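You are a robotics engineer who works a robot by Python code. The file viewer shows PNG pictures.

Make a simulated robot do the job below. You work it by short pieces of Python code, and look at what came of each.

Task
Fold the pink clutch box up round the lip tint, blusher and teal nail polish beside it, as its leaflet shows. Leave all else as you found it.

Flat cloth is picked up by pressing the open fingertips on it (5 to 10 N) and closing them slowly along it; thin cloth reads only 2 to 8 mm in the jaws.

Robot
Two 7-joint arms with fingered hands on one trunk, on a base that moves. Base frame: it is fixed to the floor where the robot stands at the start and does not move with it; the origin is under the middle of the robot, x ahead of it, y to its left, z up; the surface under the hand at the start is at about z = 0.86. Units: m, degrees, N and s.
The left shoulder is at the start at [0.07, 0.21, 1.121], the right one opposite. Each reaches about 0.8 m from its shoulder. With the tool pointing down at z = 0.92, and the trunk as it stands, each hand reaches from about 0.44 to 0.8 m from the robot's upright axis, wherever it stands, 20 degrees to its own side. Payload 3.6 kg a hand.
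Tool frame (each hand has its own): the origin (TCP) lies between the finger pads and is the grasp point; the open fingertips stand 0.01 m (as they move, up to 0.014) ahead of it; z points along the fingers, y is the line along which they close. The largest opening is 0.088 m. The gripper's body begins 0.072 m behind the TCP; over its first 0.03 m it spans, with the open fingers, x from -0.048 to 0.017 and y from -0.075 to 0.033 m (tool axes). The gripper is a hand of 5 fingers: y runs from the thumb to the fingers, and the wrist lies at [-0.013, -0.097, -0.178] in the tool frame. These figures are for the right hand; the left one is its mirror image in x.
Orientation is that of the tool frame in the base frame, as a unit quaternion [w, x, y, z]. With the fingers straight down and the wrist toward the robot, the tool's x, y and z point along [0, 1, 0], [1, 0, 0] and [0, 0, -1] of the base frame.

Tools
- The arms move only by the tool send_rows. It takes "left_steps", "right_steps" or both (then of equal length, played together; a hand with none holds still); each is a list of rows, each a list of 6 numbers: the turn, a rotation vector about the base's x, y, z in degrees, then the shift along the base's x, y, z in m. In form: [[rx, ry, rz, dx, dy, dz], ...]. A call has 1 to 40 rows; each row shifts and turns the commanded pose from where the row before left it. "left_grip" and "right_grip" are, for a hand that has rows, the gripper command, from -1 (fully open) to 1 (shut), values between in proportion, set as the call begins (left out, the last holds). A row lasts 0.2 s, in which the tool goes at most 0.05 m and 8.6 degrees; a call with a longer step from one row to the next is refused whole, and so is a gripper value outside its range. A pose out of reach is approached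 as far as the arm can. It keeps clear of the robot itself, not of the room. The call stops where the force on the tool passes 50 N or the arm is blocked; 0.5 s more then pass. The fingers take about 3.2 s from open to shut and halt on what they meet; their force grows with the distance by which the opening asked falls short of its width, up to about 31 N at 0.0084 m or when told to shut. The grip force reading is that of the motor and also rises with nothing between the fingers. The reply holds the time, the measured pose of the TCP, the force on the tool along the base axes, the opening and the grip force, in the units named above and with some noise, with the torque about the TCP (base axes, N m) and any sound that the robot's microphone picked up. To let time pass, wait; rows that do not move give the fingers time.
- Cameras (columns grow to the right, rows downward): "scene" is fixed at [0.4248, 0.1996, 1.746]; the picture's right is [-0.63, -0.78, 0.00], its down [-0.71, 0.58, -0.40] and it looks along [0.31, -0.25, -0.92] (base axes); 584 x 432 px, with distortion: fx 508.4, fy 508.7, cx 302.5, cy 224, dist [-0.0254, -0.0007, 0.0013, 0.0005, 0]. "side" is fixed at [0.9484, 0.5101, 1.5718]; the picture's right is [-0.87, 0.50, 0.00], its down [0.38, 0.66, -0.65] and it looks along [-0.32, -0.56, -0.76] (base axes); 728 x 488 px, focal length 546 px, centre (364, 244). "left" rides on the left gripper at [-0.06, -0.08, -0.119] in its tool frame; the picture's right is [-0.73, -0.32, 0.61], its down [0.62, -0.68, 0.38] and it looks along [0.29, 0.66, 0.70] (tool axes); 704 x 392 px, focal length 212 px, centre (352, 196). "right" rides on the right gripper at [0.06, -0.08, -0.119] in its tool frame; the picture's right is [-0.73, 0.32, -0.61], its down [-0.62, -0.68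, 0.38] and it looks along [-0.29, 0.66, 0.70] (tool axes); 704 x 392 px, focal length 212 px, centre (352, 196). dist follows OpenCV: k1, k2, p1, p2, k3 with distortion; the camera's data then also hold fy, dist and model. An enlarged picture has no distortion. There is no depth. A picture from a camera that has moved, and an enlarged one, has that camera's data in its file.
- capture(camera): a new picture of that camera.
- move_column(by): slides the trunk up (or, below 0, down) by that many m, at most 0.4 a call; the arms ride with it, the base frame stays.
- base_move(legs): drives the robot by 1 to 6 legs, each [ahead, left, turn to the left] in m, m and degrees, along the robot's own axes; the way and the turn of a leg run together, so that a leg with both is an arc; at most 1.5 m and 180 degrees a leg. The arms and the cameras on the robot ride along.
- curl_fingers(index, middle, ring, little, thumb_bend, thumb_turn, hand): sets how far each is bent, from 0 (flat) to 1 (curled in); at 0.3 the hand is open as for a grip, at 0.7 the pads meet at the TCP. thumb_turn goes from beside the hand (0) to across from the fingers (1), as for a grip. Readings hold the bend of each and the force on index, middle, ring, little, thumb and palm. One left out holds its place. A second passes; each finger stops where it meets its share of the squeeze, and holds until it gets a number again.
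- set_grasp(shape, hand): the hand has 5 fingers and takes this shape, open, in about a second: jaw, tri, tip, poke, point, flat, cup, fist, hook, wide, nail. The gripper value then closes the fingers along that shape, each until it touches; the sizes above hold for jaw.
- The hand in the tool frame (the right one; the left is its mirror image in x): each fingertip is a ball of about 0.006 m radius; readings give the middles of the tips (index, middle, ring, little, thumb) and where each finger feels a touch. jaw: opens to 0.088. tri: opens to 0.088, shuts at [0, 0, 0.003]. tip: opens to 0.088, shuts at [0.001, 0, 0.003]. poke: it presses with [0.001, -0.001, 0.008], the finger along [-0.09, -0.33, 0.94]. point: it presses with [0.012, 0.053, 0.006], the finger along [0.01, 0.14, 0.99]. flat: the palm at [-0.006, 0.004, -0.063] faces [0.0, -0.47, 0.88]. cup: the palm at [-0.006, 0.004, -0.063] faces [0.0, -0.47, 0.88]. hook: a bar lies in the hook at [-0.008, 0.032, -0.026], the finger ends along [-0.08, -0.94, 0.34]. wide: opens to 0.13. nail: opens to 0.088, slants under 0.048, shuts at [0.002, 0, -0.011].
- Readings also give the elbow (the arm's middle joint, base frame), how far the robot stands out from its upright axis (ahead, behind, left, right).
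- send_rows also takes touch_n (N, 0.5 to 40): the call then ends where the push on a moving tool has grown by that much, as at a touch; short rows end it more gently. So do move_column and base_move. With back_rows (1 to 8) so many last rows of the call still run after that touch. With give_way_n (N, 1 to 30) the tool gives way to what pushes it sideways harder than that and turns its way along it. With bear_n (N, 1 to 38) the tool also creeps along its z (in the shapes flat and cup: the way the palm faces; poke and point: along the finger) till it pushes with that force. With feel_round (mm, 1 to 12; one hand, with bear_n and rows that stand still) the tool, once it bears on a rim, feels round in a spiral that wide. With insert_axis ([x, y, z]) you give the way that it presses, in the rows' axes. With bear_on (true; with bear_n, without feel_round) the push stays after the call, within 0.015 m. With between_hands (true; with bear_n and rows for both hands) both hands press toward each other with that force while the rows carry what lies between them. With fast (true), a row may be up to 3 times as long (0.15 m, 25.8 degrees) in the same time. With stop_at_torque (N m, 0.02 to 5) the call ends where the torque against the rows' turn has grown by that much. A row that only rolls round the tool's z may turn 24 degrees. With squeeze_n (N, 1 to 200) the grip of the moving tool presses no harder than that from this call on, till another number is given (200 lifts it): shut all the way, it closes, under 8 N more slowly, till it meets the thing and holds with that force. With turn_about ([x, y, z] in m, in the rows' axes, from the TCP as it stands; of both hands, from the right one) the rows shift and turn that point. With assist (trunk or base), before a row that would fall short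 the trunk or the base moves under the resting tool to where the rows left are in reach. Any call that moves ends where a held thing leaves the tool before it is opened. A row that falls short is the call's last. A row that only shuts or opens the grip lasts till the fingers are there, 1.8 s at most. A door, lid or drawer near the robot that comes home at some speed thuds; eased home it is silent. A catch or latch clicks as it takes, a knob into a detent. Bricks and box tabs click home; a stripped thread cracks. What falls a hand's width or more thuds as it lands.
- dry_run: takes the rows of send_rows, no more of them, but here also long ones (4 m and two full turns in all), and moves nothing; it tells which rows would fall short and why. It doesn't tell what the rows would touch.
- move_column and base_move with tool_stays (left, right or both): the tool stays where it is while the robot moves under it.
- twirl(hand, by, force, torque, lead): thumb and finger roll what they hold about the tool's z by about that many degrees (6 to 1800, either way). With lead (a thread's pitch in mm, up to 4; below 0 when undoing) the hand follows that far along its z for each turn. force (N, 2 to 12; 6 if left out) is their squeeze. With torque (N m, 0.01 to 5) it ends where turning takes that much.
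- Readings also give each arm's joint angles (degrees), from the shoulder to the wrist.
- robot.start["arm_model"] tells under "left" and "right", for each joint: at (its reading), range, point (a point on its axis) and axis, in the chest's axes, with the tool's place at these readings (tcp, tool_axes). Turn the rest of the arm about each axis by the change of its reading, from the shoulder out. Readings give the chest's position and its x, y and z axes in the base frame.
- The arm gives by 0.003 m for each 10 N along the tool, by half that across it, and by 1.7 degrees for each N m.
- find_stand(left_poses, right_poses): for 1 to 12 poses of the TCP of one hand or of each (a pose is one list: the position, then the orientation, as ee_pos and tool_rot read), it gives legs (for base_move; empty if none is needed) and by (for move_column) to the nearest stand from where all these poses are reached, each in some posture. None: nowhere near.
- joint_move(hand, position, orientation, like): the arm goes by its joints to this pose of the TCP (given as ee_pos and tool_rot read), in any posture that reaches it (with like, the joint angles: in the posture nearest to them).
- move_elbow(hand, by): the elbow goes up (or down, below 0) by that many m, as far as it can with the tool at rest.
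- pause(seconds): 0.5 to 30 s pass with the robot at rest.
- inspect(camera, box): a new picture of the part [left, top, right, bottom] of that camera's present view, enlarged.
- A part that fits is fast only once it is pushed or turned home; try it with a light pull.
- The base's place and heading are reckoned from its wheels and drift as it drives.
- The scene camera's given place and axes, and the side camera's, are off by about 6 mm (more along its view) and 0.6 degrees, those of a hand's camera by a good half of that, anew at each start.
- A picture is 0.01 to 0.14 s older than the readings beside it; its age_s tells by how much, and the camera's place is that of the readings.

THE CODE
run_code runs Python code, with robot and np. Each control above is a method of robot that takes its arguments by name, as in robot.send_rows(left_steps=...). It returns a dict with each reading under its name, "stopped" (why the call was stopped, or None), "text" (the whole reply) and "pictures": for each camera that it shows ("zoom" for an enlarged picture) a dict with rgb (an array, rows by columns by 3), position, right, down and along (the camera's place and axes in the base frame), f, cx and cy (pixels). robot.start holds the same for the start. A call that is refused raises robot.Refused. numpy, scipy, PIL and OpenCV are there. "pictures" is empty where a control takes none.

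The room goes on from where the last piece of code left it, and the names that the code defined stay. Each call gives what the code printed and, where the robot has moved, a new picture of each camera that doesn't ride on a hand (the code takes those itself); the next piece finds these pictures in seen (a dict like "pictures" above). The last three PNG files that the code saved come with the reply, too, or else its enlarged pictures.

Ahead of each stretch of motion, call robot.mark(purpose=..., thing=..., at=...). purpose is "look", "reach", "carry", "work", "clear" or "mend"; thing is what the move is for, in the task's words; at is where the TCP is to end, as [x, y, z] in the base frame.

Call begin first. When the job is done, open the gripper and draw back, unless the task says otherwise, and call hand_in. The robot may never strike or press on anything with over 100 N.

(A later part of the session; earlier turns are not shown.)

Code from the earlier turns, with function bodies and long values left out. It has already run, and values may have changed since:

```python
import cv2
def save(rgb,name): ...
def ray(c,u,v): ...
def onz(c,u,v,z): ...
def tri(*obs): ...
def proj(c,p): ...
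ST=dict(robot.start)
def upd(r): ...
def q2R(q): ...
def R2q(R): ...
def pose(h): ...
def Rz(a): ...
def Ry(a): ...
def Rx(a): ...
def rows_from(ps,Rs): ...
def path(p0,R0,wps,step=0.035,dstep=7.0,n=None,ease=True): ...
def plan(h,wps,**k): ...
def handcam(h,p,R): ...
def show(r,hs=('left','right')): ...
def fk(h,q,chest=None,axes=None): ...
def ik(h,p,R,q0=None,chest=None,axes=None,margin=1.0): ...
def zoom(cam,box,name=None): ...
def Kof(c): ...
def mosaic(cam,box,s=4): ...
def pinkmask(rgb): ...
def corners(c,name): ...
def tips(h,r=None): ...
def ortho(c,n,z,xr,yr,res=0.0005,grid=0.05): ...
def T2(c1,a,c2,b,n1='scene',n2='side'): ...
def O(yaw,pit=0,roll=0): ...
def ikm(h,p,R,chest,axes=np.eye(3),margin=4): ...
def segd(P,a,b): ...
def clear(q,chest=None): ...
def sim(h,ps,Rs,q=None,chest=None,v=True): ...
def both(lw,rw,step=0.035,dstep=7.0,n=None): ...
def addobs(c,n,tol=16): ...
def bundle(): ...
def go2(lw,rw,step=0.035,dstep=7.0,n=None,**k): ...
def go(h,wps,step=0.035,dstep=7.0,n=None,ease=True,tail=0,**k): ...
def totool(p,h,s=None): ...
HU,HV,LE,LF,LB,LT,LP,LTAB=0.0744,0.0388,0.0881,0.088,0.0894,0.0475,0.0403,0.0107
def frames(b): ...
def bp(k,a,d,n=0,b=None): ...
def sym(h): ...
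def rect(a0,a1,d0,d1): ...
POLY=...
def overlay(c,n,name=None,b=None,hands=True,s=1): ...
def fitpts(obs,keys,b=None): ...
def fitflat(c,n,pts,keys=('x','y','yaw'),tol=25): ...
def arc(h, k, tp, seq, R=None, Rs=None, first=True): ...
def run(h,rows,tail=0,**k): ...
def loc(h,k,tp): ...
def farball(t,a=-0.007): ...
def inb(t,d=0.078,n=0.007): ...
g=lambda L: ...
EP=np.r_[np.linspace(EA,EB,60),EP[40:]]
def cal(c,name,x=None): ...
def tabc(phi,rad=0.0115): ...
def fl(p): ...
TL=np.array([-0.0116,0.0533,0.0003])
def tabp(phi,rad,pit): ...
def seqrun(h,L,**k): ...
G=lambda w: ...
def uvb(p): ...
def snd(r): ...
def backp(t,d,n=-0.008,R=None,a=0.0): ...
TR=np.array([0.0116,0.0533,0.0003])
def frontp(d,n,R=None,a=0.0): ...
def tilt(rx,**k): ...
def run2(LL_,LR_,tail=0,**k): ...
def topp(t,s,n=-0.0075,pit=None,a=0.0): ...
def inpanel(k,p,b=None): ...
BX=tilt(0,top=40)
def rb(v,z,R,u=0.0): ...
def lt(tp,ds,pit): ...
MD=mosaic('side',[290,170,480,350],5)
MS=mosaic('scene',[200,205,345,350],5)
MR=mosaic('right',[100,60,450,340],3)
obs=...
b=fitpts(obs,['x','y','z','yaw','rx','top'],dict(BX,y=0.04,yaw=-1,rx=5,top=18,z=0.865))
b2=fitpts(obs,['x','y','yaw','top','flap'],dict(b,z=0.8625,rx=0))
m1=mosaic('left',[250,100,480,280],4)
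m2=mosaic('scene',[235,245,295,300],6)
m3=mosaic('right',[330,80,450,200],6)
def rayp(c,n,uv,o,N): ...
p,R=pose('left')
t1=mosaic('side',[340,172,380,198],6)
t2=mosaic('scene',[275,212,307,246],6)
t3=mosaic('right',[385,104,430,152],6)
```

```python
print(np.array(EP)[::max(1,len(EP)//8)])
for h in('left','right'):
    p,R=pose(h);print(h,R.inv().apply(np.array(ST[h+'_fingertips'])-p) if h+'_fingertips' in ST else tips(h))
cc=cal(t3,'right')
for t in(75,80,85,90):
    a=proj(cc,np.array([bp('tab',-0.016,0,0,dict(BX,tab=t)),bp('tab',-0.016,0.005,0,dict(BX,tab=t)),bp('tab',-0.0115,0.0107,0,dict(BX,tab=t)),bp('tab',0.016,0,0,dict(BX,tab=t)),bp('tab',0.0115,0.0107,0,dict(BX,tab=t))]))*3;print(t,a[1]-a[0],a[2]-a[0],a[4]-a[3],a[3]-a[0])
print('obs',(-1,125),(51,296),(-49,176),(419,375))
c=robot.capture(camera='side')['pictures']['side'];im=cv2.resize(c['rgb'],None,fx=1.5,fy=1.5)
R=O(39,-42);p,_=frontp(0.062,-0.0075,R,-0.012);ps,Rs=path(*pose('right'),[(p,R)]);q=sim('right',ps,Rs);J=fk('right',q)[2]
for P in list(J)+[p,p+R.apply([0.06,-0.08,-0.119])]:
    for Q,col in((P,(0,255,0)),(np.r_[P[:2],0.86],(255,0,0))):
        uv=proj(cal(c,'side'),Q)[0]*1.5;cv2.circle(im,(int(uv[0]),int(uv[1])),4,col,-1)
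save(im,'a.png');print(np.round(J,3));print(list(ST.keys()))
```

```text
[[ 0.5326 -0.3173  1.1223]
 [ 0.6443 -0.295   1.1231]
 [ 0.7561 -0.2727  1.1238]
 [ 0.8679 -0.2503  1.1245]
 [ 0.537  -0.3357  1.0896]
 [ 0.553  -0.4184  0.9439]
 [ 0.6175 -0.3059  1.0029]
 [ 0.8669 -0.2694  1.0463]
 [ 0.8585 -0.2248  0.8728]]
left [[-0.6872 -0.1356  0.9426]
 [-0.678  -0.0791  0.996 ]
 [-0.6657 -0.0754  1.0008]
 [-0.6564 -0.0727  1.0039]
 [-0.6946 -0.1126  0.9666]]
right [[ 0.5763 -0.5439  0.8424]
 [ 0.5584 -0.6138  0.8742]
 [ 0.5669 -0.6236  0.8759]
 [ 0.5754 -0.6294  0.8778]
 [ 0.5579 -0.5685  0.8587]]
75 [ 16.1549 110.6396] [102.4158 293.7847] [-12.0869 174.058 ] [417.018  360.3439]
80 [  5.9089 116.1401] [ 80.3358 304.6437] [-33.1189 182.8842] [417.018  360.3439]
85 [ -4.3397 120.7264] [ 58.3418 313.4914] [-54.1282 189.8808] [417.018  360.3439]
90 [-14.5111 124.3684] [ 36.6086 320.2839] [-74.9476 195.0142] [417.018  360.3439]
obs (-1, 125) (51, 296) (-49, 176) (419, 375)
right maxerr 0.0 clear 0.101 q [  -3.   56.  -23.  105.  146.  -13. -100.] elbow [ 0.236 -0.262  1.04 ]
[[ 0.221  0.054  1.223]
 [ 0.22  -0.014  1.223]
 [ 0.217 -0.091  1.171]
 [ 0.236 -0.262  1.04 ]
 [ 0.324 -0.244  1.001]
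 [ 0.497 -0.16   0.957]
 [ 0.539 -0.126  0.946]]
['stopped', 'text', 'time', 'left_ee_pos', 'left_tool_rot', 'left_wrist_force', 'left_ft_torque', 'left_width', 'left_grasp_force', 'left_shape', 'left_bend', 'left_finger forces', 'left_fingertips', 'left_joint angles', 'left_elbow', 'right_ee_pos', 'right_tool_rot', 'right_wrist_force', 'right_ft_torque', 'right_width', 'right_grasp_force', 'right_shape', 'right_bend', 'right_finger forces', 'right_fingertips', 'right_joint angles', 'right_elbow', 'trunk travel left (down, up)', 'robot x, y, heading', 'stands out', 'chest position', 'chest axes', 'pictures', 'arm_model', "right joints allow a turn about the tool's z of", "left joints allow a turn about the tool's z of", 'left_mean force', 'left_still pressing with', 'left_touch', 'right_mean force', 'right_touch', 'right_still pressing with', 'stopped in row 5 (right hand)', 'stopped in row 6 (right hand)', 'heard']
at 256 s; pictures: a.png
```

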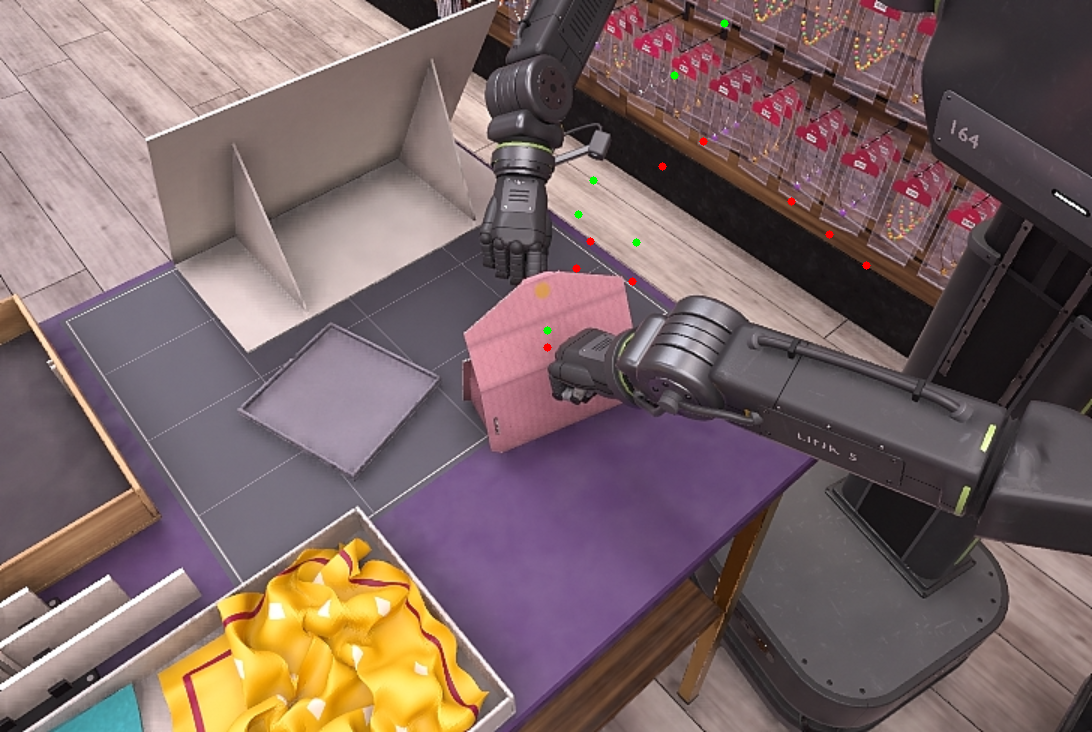

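```python
BX['tab']=84;U,V=frames(BX)['base'][1:3]
print(ST['left_fingertips'],ST['right_fingertips'])
RR=O(39,-42)
rw=[rb(-0.046,0.098,O(49,-24),-0.004),rb(-0.048,0.072,O(42,-37),-0.013),frontp(0.062,-0.0105,RR,-0.012)]
FM=np.array([0.009,0.05,0.003])
def flp(top,flap,s,n,pit,a=-0.004,F=FM,yaw=None):
    R=O(BX['yaw']-90 if yaw is None else yaw,pit);return bp('flap',a,s,n,dict(BX,top=top,flap=flap))-R.apply(F),R
pl,Rl=pose('left')
e=flp(BX['top'],BX['flap'],0.030,-0.020,-30)
Rm=O(-84,-13);lw=[(bp('top',-0.005,0.018,-0.018)-Rm.apply(TL),Rm),e]
print(e[0],rw[-1][0])
robot.mark(purpose='mend',thing='pink clutch box top',at=[float(x) for x in e[0]])
r=go2(lw,rw,step=0.02,dstep=5)
r=upd(robot.set_grasp(shape='jaw',hand='left'));show(r);print(r['left_fingertips'],r['right_fingertips'])
c=robot.capture(camera='right')['pictures']['right'];overlay(c,'right','a.png',s=2)
MD=mosaic('side',[290,170,480,350],5);overlay(MD,'side','b.png')
```

```text
[[-0.0124, 0.0517, 0.0002], [0.008, -0.0061, -0.0485], [0.0209, -0.0078, -0.053], [0.0306, -0.009, -0.0559], [-0.015, 0.0259, -0.0219]] [[0.0117, 0.0527, -0.0003], [-0.0086, -0.006, -0.0488], [-0.0208, -0.0083, -0.053], [-0.0307, -0.0075, -0.0563], [0.0151, 0.026, -0.0223]]
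[0.6649 0.0842 1.0056] [ 0.6376 -0.033   0.8899]
t 258.6 stopped None
left pos [0.6654, 0.0837, 1.006] rot [0.256, 0.966, -0.026, -0.008] F [-0.5, 0.3, 0.0] w 0.0804 gf 0.0 ff [0.1, 0.1, 0.0, 0.1, 0.1, 0.0]
   j [66.7, 19.3, -74.1, 78.5, 119.3, -44.7, -59.4] elbow [0.4981, 0.4811, 1.111]
right pos [0.6363, -0.0354, 0.8901] rot [0.152, 0.402, 0.843, 0.323] F [-0.3, -0.3, 1.0] w 0.0001 gf 0.1 ff [0.0, 0.1, 0.0, 0.0, 0.0, 0.0]
   j [-2.0, 59.3, -26.5, 105.2, 159.6, -12.4, -110.7] elbow [0.2353, -0.2683, 1.0546]
t 259.5 stopped None
left pos [0.6655, 0.0839, 1.0058] rot [0.256, 0.966, -0.025, -0.008] F [0.0, 1.2, 0.1] w 0.0794 gf 0.1 ff [0.0, 0.0, 0.0, 0.0, 0.0, 0.0]
   j [66.6, 19.3, -74.1, 78.5, 119.3, -44.7, -59.4] elbow [0.4986, 0.4808, 1.1103]
right pos [0.6365, -0.0351, 0.8902] rot [0.152, 0.402, 0.843, 0.323] F [-0.2, -0.5, -0.3] w 0.0001 gf 0.1 ff [0.0, 0.0, 0.0, 0.0, 0.1, 0.0]
   j [-2.0, 59.3, -26.4, 105.3, 159.5, -12.3, -110.7] elbow [0.238, -0.2721, 1.0542]
[[-0.0056, 0.0496, 0.0018], [0.0089, 0.046, 0.0049], [0.0228, 0.0456, 0.0012], [0.0356, 0.0393, -0.0123], [-0.0018, -0.0462, 0.0018]] [[0.0117, 0.0527, -0.0003], [-0.0086, -0.006, -0.0488], [-0.0208, -0.0083, -0.053], [-0.0307, -0.0075, -0.0563], [0.0151, 0.026, -0.0223]]
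at 261 s; pictures: scene, side, a.png, b.png
```

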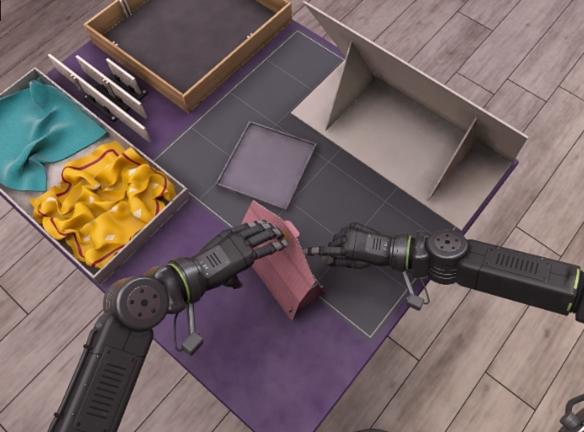

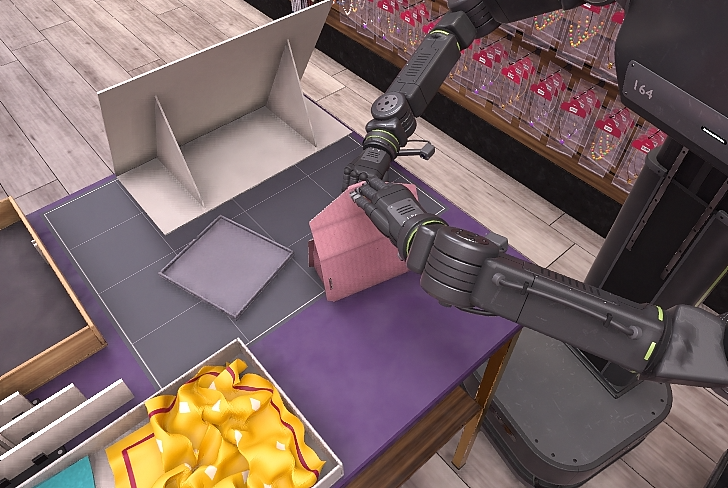

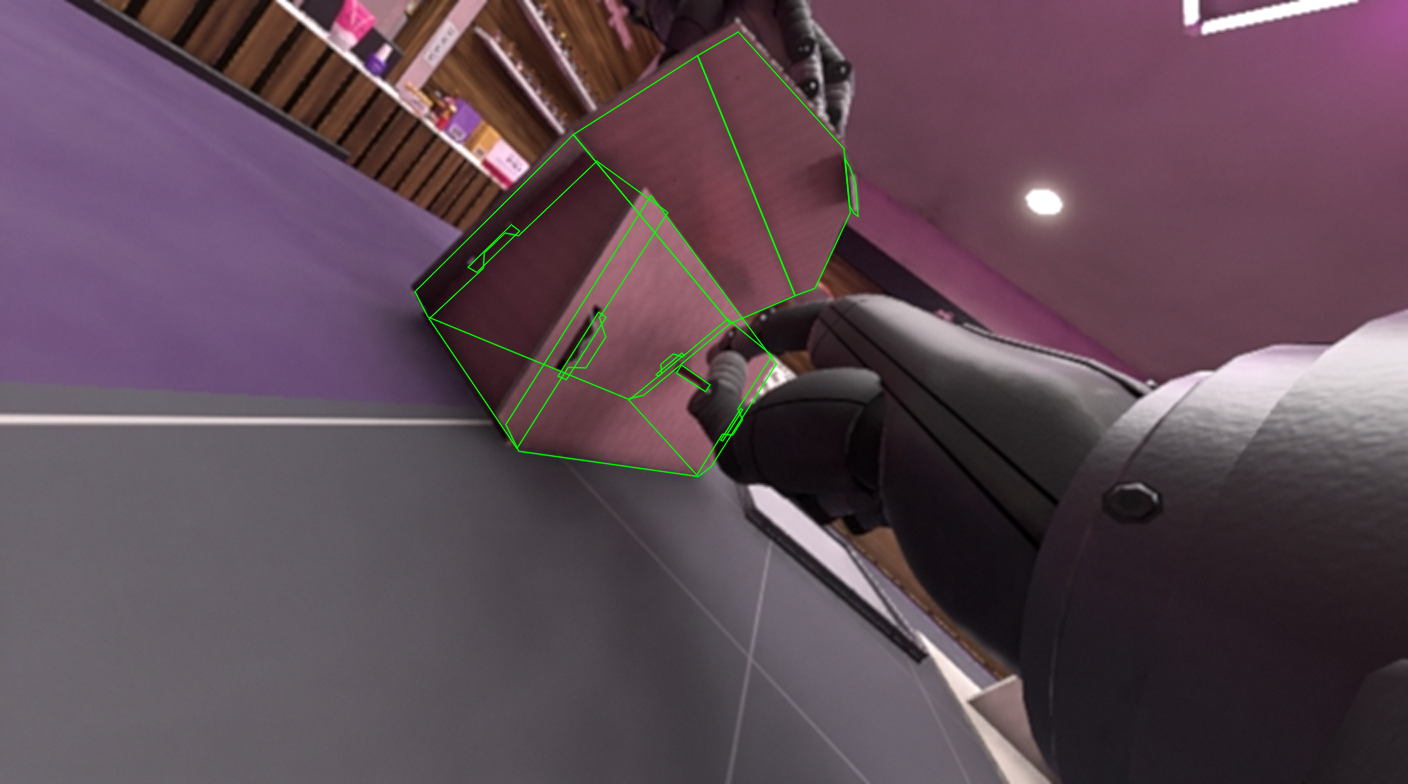

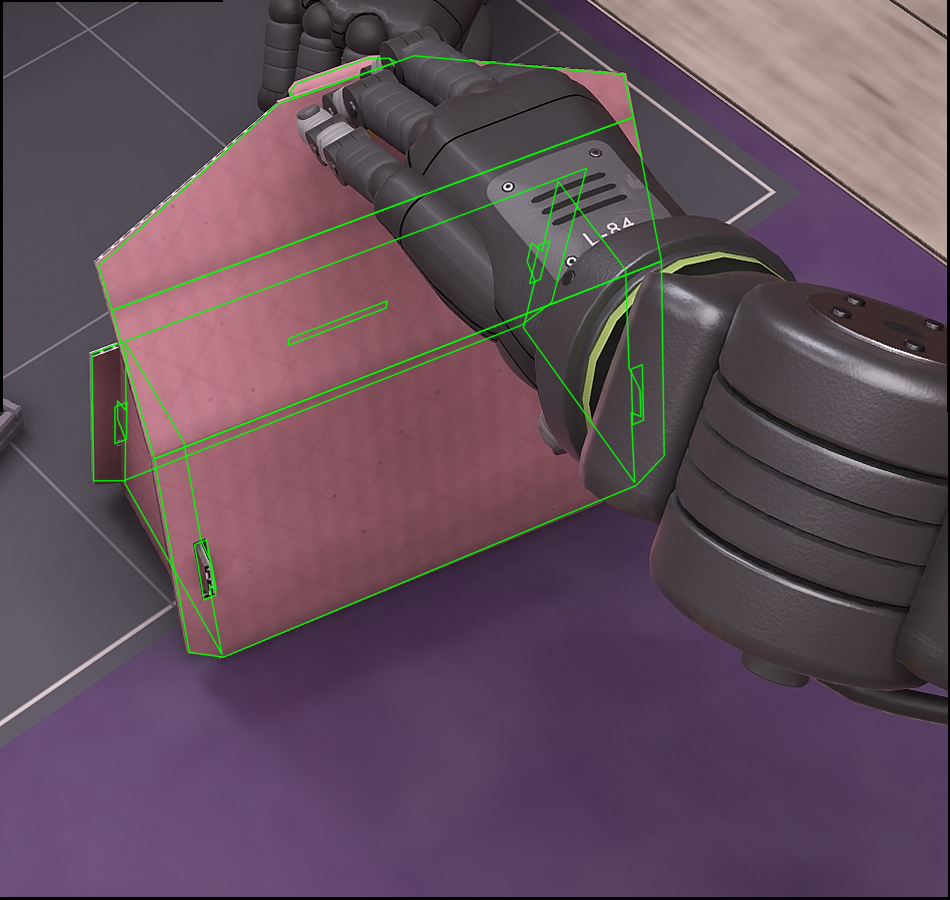

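```python
def ftip(h,i=None):
    p,R=pose(h);T=p+R.apply(np.array(ST[h+'_fingertips']));return T if i is None else T[i]
print(inpanel('front',ftip('right',0)),[inpanel('flap',t) for t in ftip('left')[:4]])
def edgepts(b):
    P=[]
    for k,pl in POLY[5:7]:
        pl=np.array(pl)
        for i in range(len(pl)):
            for t in np.linspace(0,1,15): P.append(bp(k,*(pl[i]*(1-t)+pl[(i+1)%len(pl)]*t),0,b))
    return np.array(P)
FJ=np.array([(0.0117,0.0527,0),(0.0117,0.051,-0.016),(0.0117,0.044,-0.04),(0.0117,0.028,-0.075),(0.005,-0.01,-0.11)]);FR=[0.008,0.009,0.011,0.018]
def fclear(pR,b):
    J=pR[0]+pR[1].apply(FJ);E=edgepts(b);return min(segd(E,J[i],J[i+1])-FR[i] for i in range(4))
for t,f in((45,8),(55,10),(60,15),(65,20),(68,25),(75,5),(79,10),(70,35)):
    bb=dict(BX,top=t,flap=f);print(t,f,round(fclear(frontp(0.062,-0.0075,RR,-0.012),bb),4),[ (pit,inpanel('back',(lambda e:e[0]+e[1].apply([0,-0.048,0.001]))(flp(t,f,0.031,-0.0078,pit))).round(4)) for pit in(-30,-22)])
```

```text
[-0.0136  0.0618 -0.0132] [array([-0.0178,  0.0304, -0.0209]), array([-0.0033,  0.0257, -0.0198]), array([ 0.0106,  0.027 , -0.0233]), array([ 0.0234,  0.0277, -0.0382])]
45 8 0.0316 [(-30, array([-0.013 ,  0.086 , -0.0224])), (-22, array([-0.013 ,  0.0972, -0.0303]))]
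55 10 0.018 [(-30, array([-0.013 ,  0.075 , -0.0123])), (-22, array([-0.013 ,  0.0861, -0.0202]))]
60 15 0.0085 [(-30, array([-0.013 ,  0.0668, -0.007 ])), (-22, array([-0.013 ,  0.078 , -0.0148]))]
65 20 -0.0006 [(-30, array([-0.013 ,  0.0581, -0.0028])), (-22, array([-0.013 ,  0.0693, -0.0107]))]
68 25 -0.007 [(-30, array([-0.013 ,  0.0515, -0.0006])), (-22, array([-0.013 ,  0.0627, -0.0085]))]
75 5 -0.0059 [(-30, array([-0.013 ,  0.0529, -0.001 ])), (-22, array([-0.013 ,  0.0641, -0.0088]))]
79 10 -0.0073 [(-30, array([-0.013 ,  0.0449,  0.0015])), (-22, array([-0.013 ,  0.0561, -0.0064]))]
70 35 -0.0064 [(-30, array([-0.013 ,  0.0433,  0.0006])), (-22, array([-0.013 ,  0.0545, -0.0073]))]
at 261 s; pictures: none, as the robot has not moved
```

```python
ts=[(19,3.5,-0.016),(19,3.5,-0.011),(21,4,-0.0078),(25,4.5,-0.0078),(30,5,-0.0078),(35,6,-0.0078),(40,7,-0.0078),(45,8,-0.0078),(50,9,-0.0078),(54,9.5,-0.0078),(56,10,-0.0078)]
LL_=[flp(t,f,0.031,n,-30) for t,f,n in ts]
LR_=[frontp(0.062,n,RR,-0.012) for n in [-0.0105,-0.008]+[-0.0068]*(len(ts)-2)]
robot.mark(purpose='work',thing='pink clutch box top',at=[float(x) for x in LL_[-1][0]])
r=run2(LL_,LR_,tail=2);print(r['left_fingertips'],r['right_fingertips'][0])
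MR=mosaic('right',[180,0,460,260],4);overlay(MR,'right','a.png',dict(BX,top=56,flap=10))
MS=mosaic('scene',[215,180,360,330],5);overlay(MS,'scene','b.png',dict(BX,top=56,flap=10))
```

```text
t 264.6 stopped None
left pos [0.6595, 0.0343, 0.9629] rot [0.26, 0.965, -0.027, -0.005] F [-0.6, 0.6, 1.1] w 0.0814 gf 0.0 ff [0.0, 1.3, 0.0, 0.1, 0.0, 0.0]
   j [63.1, 10.7, -75.8, 69.9, 118.3, -41.4, -64.4] elbow [0.4969, 0.4345, 1.0918]
right pos [0.6382, -0.0292, 0.8891] rot [0.155, 0.4, 0.842, 0.326] F [0.1, -1.7, 1.2] w 0.0805 gf 0.1 ff [0.9, 0.0, 0.0, 0.1, 0.0, 0.0]
   j [-2.1, 57.2, -25.5, 105.0, 154.3, -12.4, -107.2] elbow [0.2356, -0.2658, 1.0467]
[] [None, [0.0073, 0.0526, 0.0089], None, None, None] [[0.0163, 0.0565, 0.0042], None, None, None, None] [-0.37, 0.91, 1.02] [0.37, -1.46, 0.37]
[[-0.0056, 0.0496, 0.0018], [0.0104, 0.0495, 0.0041], [0.0234, 0.0513, 0.0007], [0.0356, 0.0483, -0.0167], [0.0, -0.0507, 0.0014]] [0.0126, 0.0523, 0.0002]
at 268 s; pictures: scene, side, a.png, b.png
```

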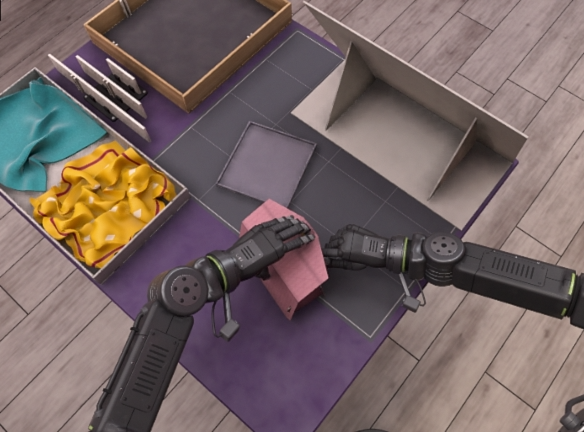

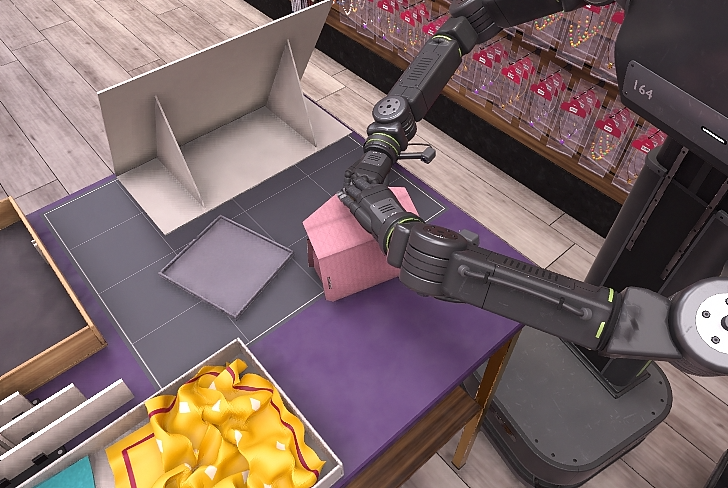

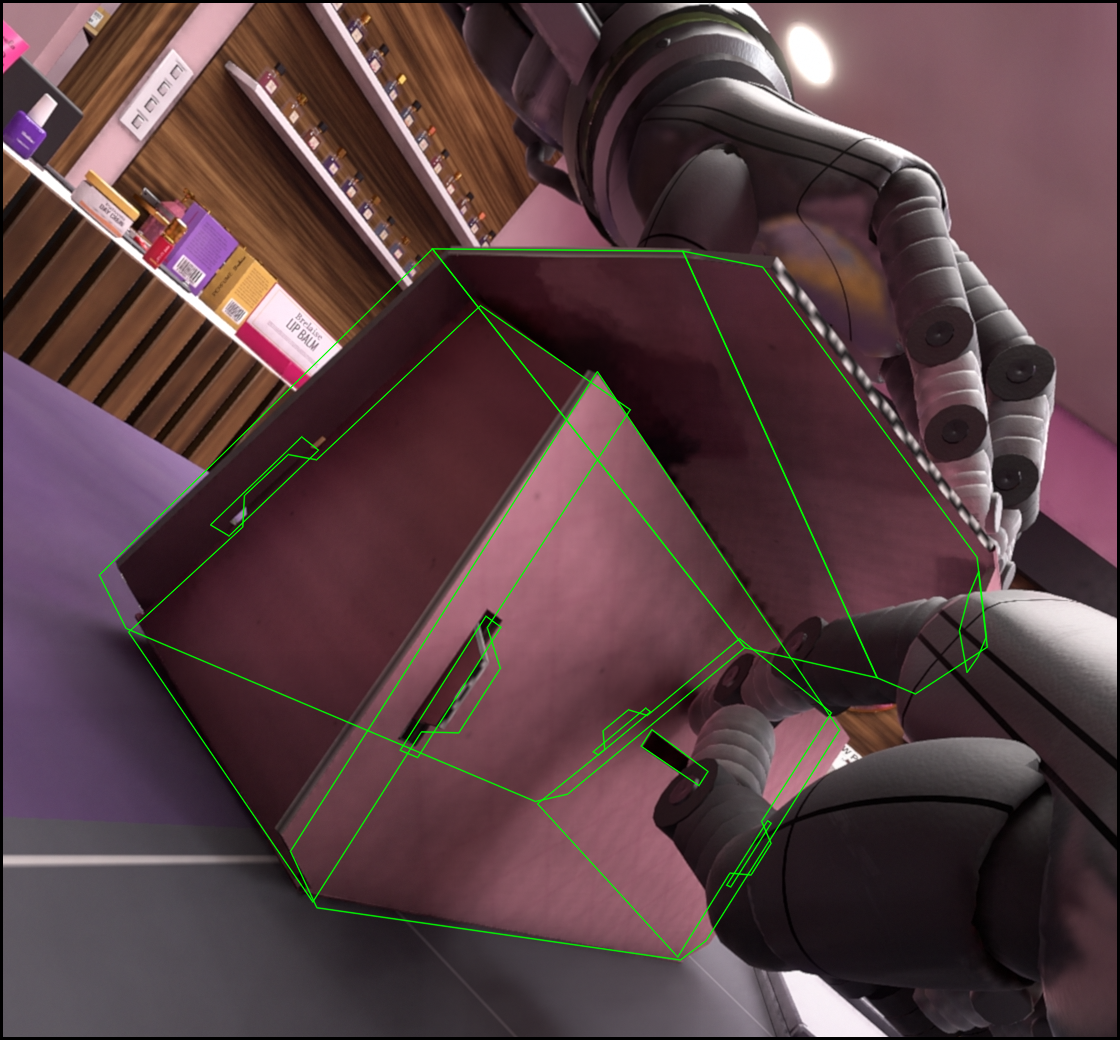

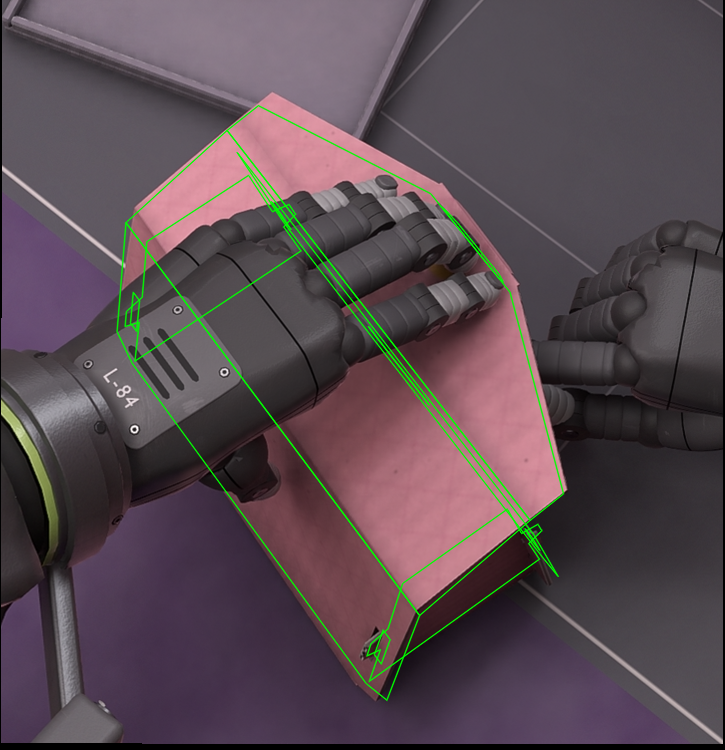

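```python
obs=[(MS,'scene',k,uv) for k,uv in [(('flap',.085,.0135,-.0015),(272,92)),(('flap',-.085,.0135,-.0015),(565,487)),(('top',.085,0,-.001),(136,207)),(('top',-.085,0,-.001),(415,608)),(('back',-.085,.008,-.0015),(376,699)),(('flap',.0218,LP,-.0015),(441,182)),(('flap',-.0218,LP,-.001),(519,285))]]+\
[(MR,'right',k,uv) for k,uv in [(('back',-.085,.008,0),(116,565)),(('front',-.085,.008,-.0015),(283,832)),(('front',-.085,LF,-.0015),(597,374)),(('flap',-.085,.0135,0),(776,266)),(('top',-.085,0,0),(447,254)),(('front',.085,LF,-.0015),(849,742)),(('flap',-.0218,LP,0),(993,552))]]
b=fitpts(obs,['x','y','z','yaw','rx','top','flap'],dict(BX,top=56,flap=10))
print([inpanel('flap',t,b).round(4) for t in ftip('left')[:4]],inpanel('back',ftip('left',4),b),inpanel('front',ftip('right',0),b),fclear(pose('right'),b))
m=mosaic('left',[270,90,450,260],5);overlay(m,'left','a.png',b)
```

```text
{'x': 0.6768, 'y': 0.0393, 'z': 0.8636, 'yaw': -5.1523, 'rx': 2.4801, 'top': 55.7593, 'flap': 4.9838} res [-0.6  0.9 -1.8  3.5 -1.7 -1.  -0.9  0.1 -6.1  0.6 -1.4  3.  -3.1  1.4
 -0.2 -4.7 -0.4 10.9  8.3  2.3 -6.5 -2.3  0.6 -4.8  6.9  0.7  1.1  0.2]
[array([-0.021 ,  0.0289, -0.0086]), array([-0.0049,  0.0289, -0.0065]), array([ 0.008 ,  0.0294, -0.0104]), array([ 0.0198,  0.022 , -0.0268])] [-0.0182  0.0697 -0.0135] [-0.0134  0.0621 -0.0053] 0.01734983759045661
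at 269 s; pictures: a.png
```

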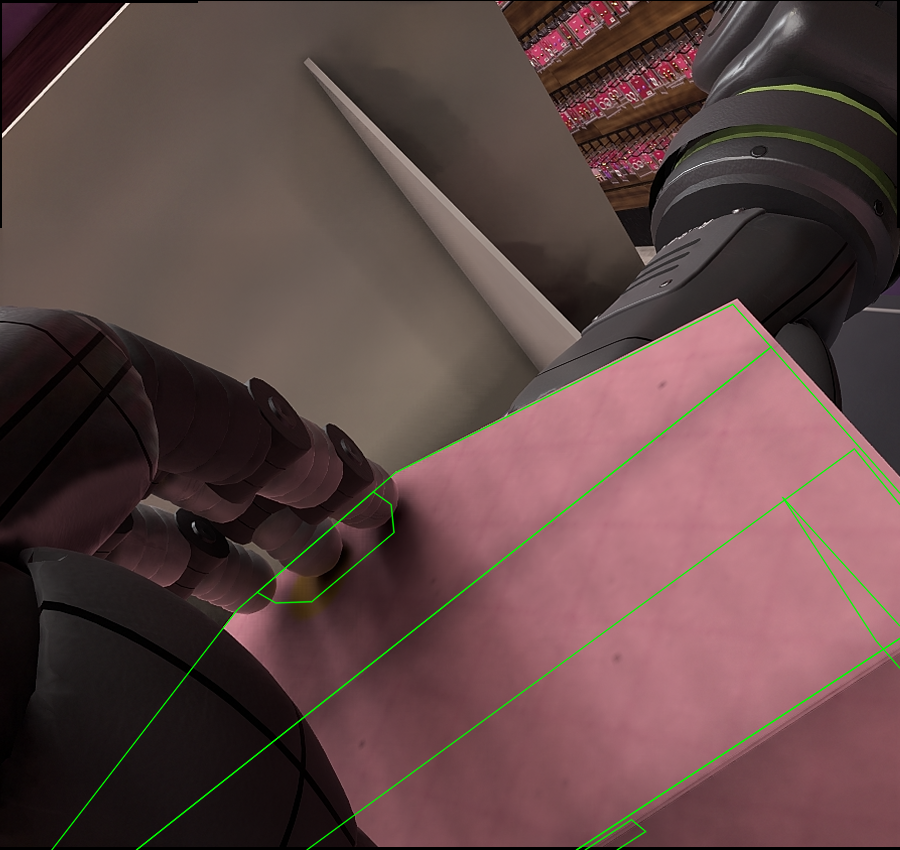

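```python
BX.update(b);hf=bp('front',0,0,0)
FM=np.array([0.0098,0.0497,0.0038])
print(inpanel('flap',pose('left')[0]+pose('left')[1].apply(FM)))
def flq(bb,s,n,pit,yaw,a=-0.0055,F=None):
    R=O(yaw,pit);return bp('flap',a,s,n,bb)-R.apply(FM if F is None else F),R
tops=[57.5,60,62.5,64.5,66,67,68,69,70.5,72,73.5,74.5]
N=len(tops);rxs=np.interp(tops,[56,66],[2.48,0]);fls=np.interp(tops,[56,75],[5,7])
bs=[tilt(rx,top=t,flap=f) for rx,t,f in zip(rxs,tops,fls)]
LL_=[flq(bb,np.interp(bb['top'],[56,75],[0.029,0.0283]),-0.0068,np.interp(bb['top'],[56,75],[-30,-20]),np.interp(bb['top'],[56,75],[-93.2,-96])) for bb in bs]
p0,R0=pose('right');cam=np.array([0.06,-0.08,-0.119])
R1=O(17,-42);c1=bp('base',-0.18,-0.118,0.05,tilt(0));p1=c1-R1.apply(cam)
ps,Rs=path(p0,R0,[(p1,R1)],n=8)
LR_=[(p0,R0)]*4+[(ps[i]-np.array([0,0,0.004*np.sin(np.pi*i/8)]),Rs[i]) for i in range(1,9)]
print([round(fclear(e,bb),4) for e,bb in zip(LR_,bs)]);print([inpanel('back',e[0]+e[1].apply([0,-0.0507,0.0014]),bb).round(4) for e,bb in zip(LL_,bs)][::3])
sim('right',[e[0] for e in LR_],[e[1] for e in LR_]);print(p1,p1+R1.apply(TR))
```

```text
[-0.0055  0.029  -0.0069]
[np.float64(0.0154), np.float64(0.0125), np.float64(0.0096), np.float64(0.0073), np.float64(0.0093), np.float64(0.0123), np.float64(0.0143), np.float64(0.0163), np.float64(0.02), np.float64(0.0242), np.float64(0.0276), np.float64(0.0305)]
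[array([-0.018 ,  0.0694, -0.0137]), array([-0.0164,  0.0685, -0.0147]), array([-0.0156,  0.0674, -0.0149]), array([-0.0146,  0.0653, -0.0149])]
right maxerr 0.0 clear 0.174 q [ -16.   48.  -11.  110.  152.    6. -111.] elbow [ 0.189 -0.237  1.011]
[ 0.6375 -0.0787  0.877 ] [ 0.6722 -0.056   0.9124]
at 269 s; pictures: none, as the robot has not moved
```

```python
robot.mark(purpose='work',thing='pink clutch box top',at=[float(x) for x in LL_[-1][0]])
r=run2(LL_,LR_,tail=1);print(r['left_fingertips'])
b=bs[-1]
MR=mosaic('right',[90,0,420,260],3);overlay(MR,'right','a.png',b)
MS=mosaic('scene',[215,180,360,330],5);overlay(MS,'scene','b.png',b)
```

```text
t 272.4 stopped None
left pos [0.6628, 0.0348, 0.9469] rot [0.177, 0.983, -0.053, -0.012] F [-0.3, 0.4, 1.3] w 0.0858 gf 0.0 ff [0.0, 1.1, 0.0, 0.0, 0.0, 0.1]
   j [67.9, 6.8, -80.6, 64.3, 114.7, -46.8, -60.2] elbow [0.5076, 0.4113, 1.1126]
right pos [0.637, -0.0779, 0.8746] rot [0.213, 0.556, 0.75, 0.286] F [-1.0, 0.1, 0.1] w 0.0 gf 0.0 ff [0.1, 0.0, 0.0, 0.0, 0.1, 0.0]
   j [-15.8, 49.6, -12.9, 110.8, 138.3, 7.2, -95.5] elbow [0.1914, -0.242, 1.0194]
[] [None, [0.0098, 0.0508, 0.0088], None, None, None] None None None
[[-0.0056, 0.0496, 0.0018], [0.0092, 0.0505, 0.003], [0.0234, 0.0513, 0.0007], [0.0356, 0.0483, -0.0167], [0.0, -0.0507, 0.0014]]
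at 273 s; pictures: scene, side, a.png, b.png
```

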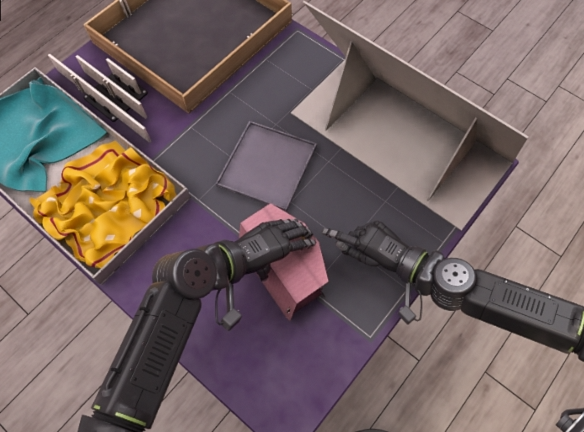

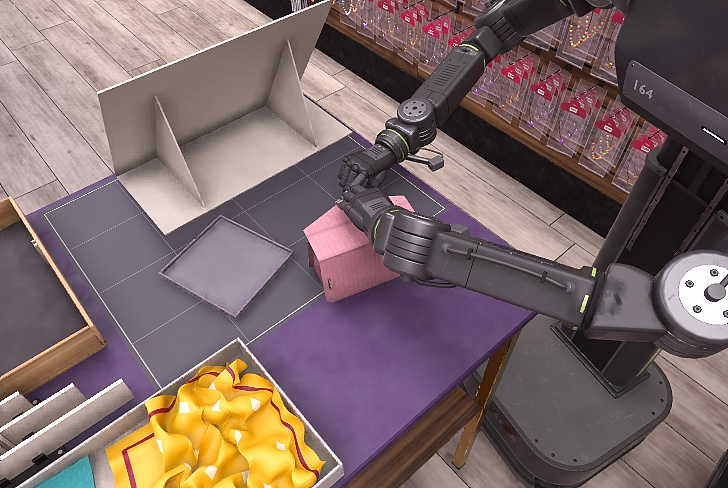

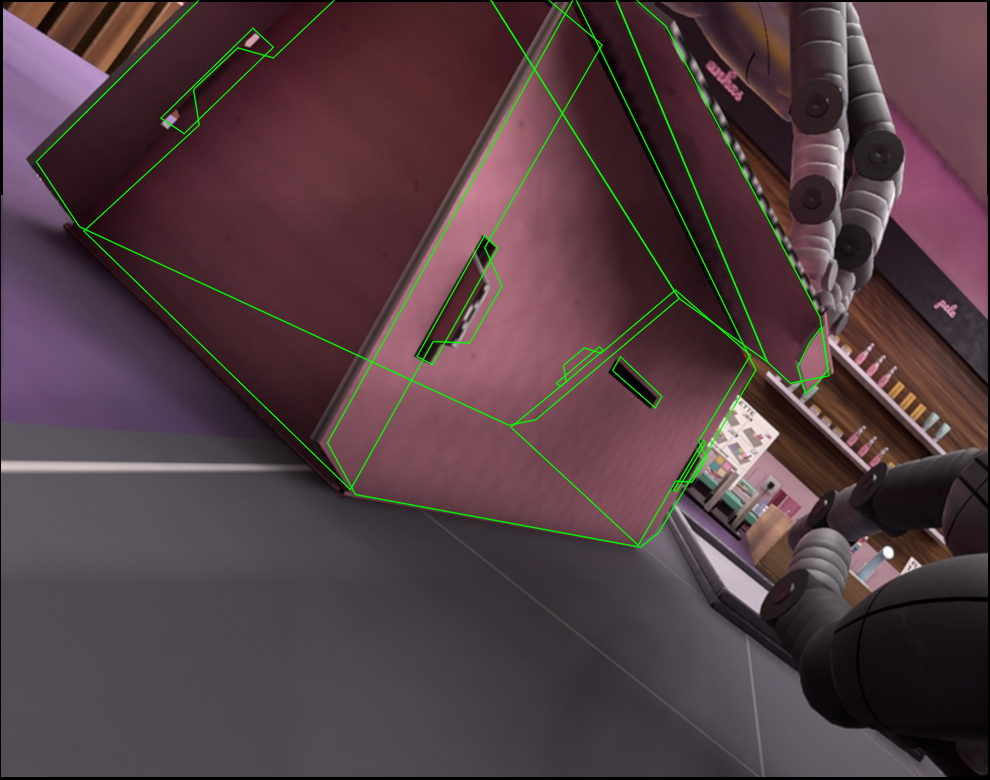

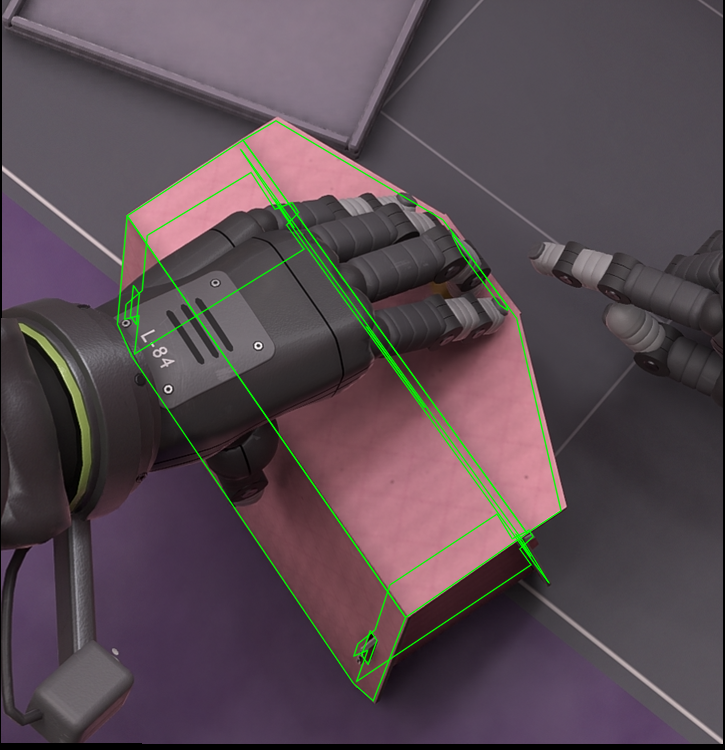

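```python
BX.update(b)
for top in(70,72,74,76,78,79.7):
    from scipy.optimize import brentq
    g=lambda f:inpanel('front',bp('tab',0,LTAB,0,dict(BX,top=top,flap=f)))
    f=brentq(lambda f:g(f)[2]+0.001,30,100);print(top,round(f,1),g(f).round(4))
def FMw(w):
    y=w/2+0.006;return np.array([0.0095,y+0.0005,0.003+0.004*(1-((y-0.028)/0.022)**2)])
print(inpanel('flap',ftip('left',1)))
N=6
fl=np.linspace(7,38,N+1)[1:];ws=np.maximum(0.072,0.088-0.0045*np.arange(1,N+1));pits=np.linspace(-20,-4,N+1)[1:];ss=np.linspace(0.0285,0.0268,N+1)[1:]
LL_=[flq(dict(BX,top=74.5,flap=f),s,-0.0068,pit,-96,F=FMw(w)) for f,s,pit,w in zip(fl,ss,pits,ws)]
print([inpanel('back',e[0]+e[1].apply([0,-w/2-0.006,0.003])).round(4) for e,w in zip(LL_,ws)]);print([e[0] for e in LL_])
```

```text
70 77.1 [ 0.      0.0543 -0.001 ]
72 75.1 [-0.      0.0527 -0.001 ]
74 72.9 [ 0.     0.051 -0.001]
76 70.7 [ 0.      0.0494 -0.001 ]
78 68.4 [-0.      0.0477 -0.001 ]
79.7 66.4 [ 0.      0.0463 -0.001 ]
[-0.0052  0.0296 -0.0084]
[array([-0.0136,  0.0667, -0.012 ]), array([-0.0137,  0.0707, -0.0098]), array([-0.0137,  0.0744, -0.0074]), array([-0.0138,  0.0768, -0.0066]), array([-0.0138,  0.0781, -0.008 ]), array([-0.0137,  0.0795, -0.0095])]
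[array([0.662 , 0.0347, 0.9467]), array([0.6619, 0.0332, 0.9476]), array([0.6617, 0.0318, 0.9483]), array([0.6617, 0.0313, 0.9484]), array([0.6617, 0.032 , 0.948 ]), array([0.6618, 0.0329, 0.9478])]
at 273 s; pictures: none, as the robot has not moved
```

```python
N=7
fl=np.linspace(7,42,N+1)[1:];ws=np.maximum(0.070,0.088-0.004*np.arange(1,N+1));pits=np.linspace(-20,-4.5,N+1)[1:];ss=np.linspace(0.0295,0.0272,N+1)[1:]
LL_=[flq(dict(BX,top=74.5,flap=f),s,-0.0075,pit,-96,F=FMw(w)) for f,s,pit,w in zip(fl,ss,pits,ws)]
robot.mark(purpose='work',thing='pink clutch box flap',at=[float(x) for x in LL_[-1][0]])
r=seqrun('left',LL_,tail=1,left_grip=G(0.070),squeeze_n=12);print(r['left_fingertips'],snd(r))
b=dict(BX,top=74.5,flap=42)
MR=mosaic('right',[90,0,420,260],3);overlay(MR,'right','a.png',b)
MS=mosaic('scene',[215,180,360,330],5);overlay(MS,'scene','b.png',b)
```

```text
t 275.2 stopped stopped in row 8 (left hand): the held thing left the tool; the commanded pose is now the measured one
left pos [0.6614, 0.0302, 0.9504] rot [0.043, 0.998, -0.054, -0.002] F [0.3, -0.8, 4.8] w 0.0739 gf 0.0 ff [0.9, 3.4, 0.1, 0.0, 0.0, 0.1]
   j [77.8, 1.1, -90.5, 61.8, 108.8, -50.7, -46.6] elbow [0.5201, 0.3828, 1.1576]
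   touch [[-0.0055, 0.0398, 0.0087], [0.0078, 0.0442, 0.0099], None, None, None] meanF R None L None
[[-0.0053, 0.0416, 0.0034], [0.0093, 0.0428, 0.0045], [0.0234, 0.0421, 0.0008], [0.0365, 0.0422, -0.0134], [-0.0008, -0.0412, 0.0032]] []
at 275 s; pictures: scene, side, a.png, b.png
```

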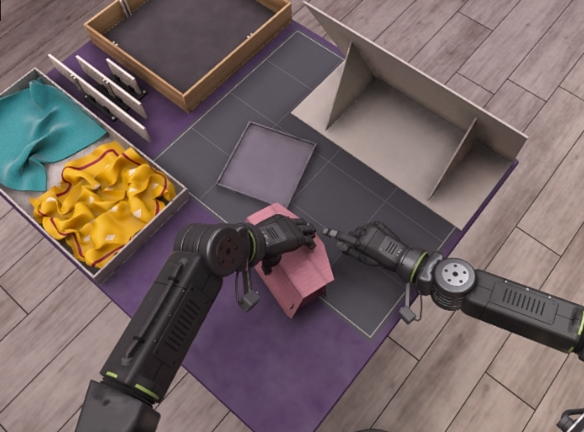

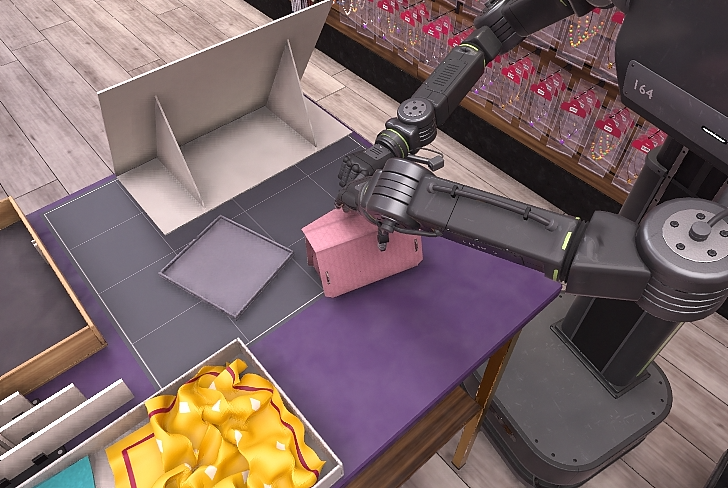

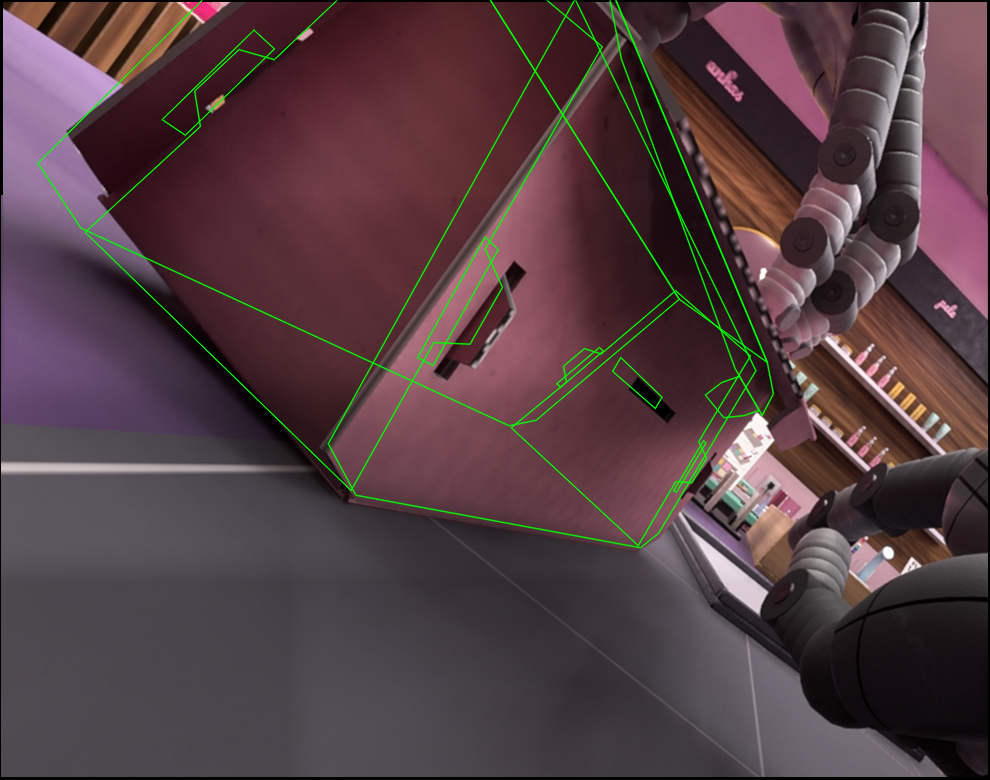

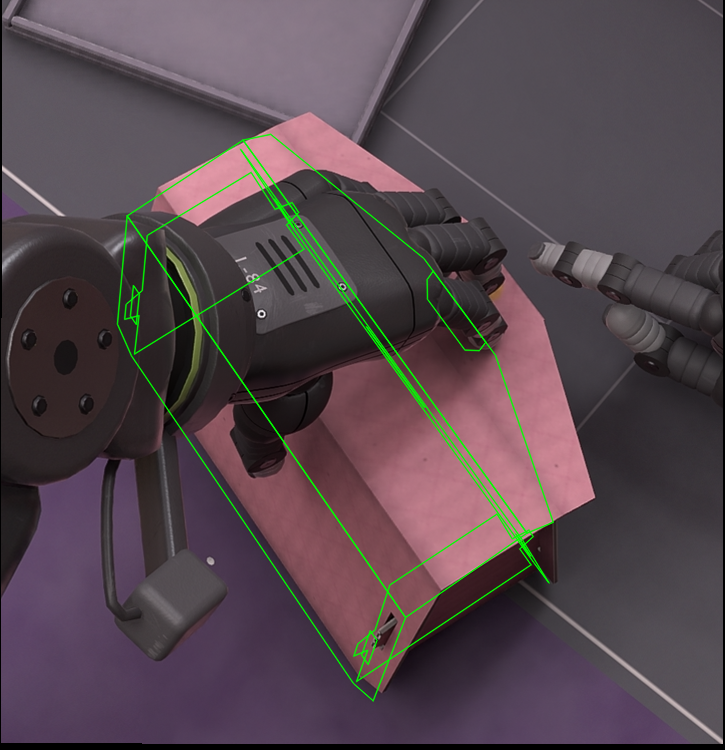

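```python
obs=[(MS,'scene',k,uv) for k,uv in [(('flap',.085,.0135,-.0015),(309,112)),(('flap',-.085,.0135,-.0015),(595,497)),(('top',.085,0,-.001),(158,188)),(('top',-.085,0,-.001),(440,589)),(('back',-.085,.008,-.0015),(381,691)),(('flap',-.0218,LP,-.001),(543,318)),(('front',-.085,.008,-.001),(556,583))]]+\
[(MR,'right',k,uv) for k,uv in [(('back',-.085,.008,0),(72,135)),(('front',-.085,.008,-.0015),(329,449)),(('front',-.085,LF,-.0015),(626,40)),(('front',.0175,.0478,-.0015),(669,423)),(('flap',-.0218,LP,0),(801,399)),(('front',.0744,0,-.001),(642,549))]]
b=fitpts(obs,['x','y','z','yaw','rx','top','flap'],dict(BX,top=79,flap=15,rx=7))
print([inpanel('flap',t,b).round(4) for t in ftip('left')[:4]],inpanel('back',ftip('left',4),b),bp('front',0,0,0,b),hf)
overlay(MR,'right','a.png',b)
m=mosaic('left',[200,60,480,330],4);overlay(m,'left','b.png',b)
MD=mosaic('side',[290,170,440,310],6);overlay(MD,'side','c.png',b)
```

```text
{'x': 0.6761, 'y': 0.038, 'z': 0.8656, 'yaw': -5.69, 'rx': 7.2283, 'top': 79.8123, 'flap': 12.7947} res [ 0.5  1.1 -5.2  3.9  1.3 -0.1 -3.   3.  -7.3  3.4 -1.7  4.7 -0.9 -1.2
 -1.8 -5.5  1.7  8.6  6.2  1.2  3.9  2.9  0.9 -4.4  0.3  4.6]
[array([-0.0195,  0.0142, -0.0061]), array([-0.0049,  0.0158, -0.0057]), array([ 0.0092,  0.0137, -0.0088]), array([ 0.0223,  0.0079, -0.0218])] [-0.0143  0.0719 -0.0154] [ 0.6723 -0.0003  0.8608] [0.6733 0.0007 0.8619]
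at 275 s; pictures: a.png, b.png, c.png
```

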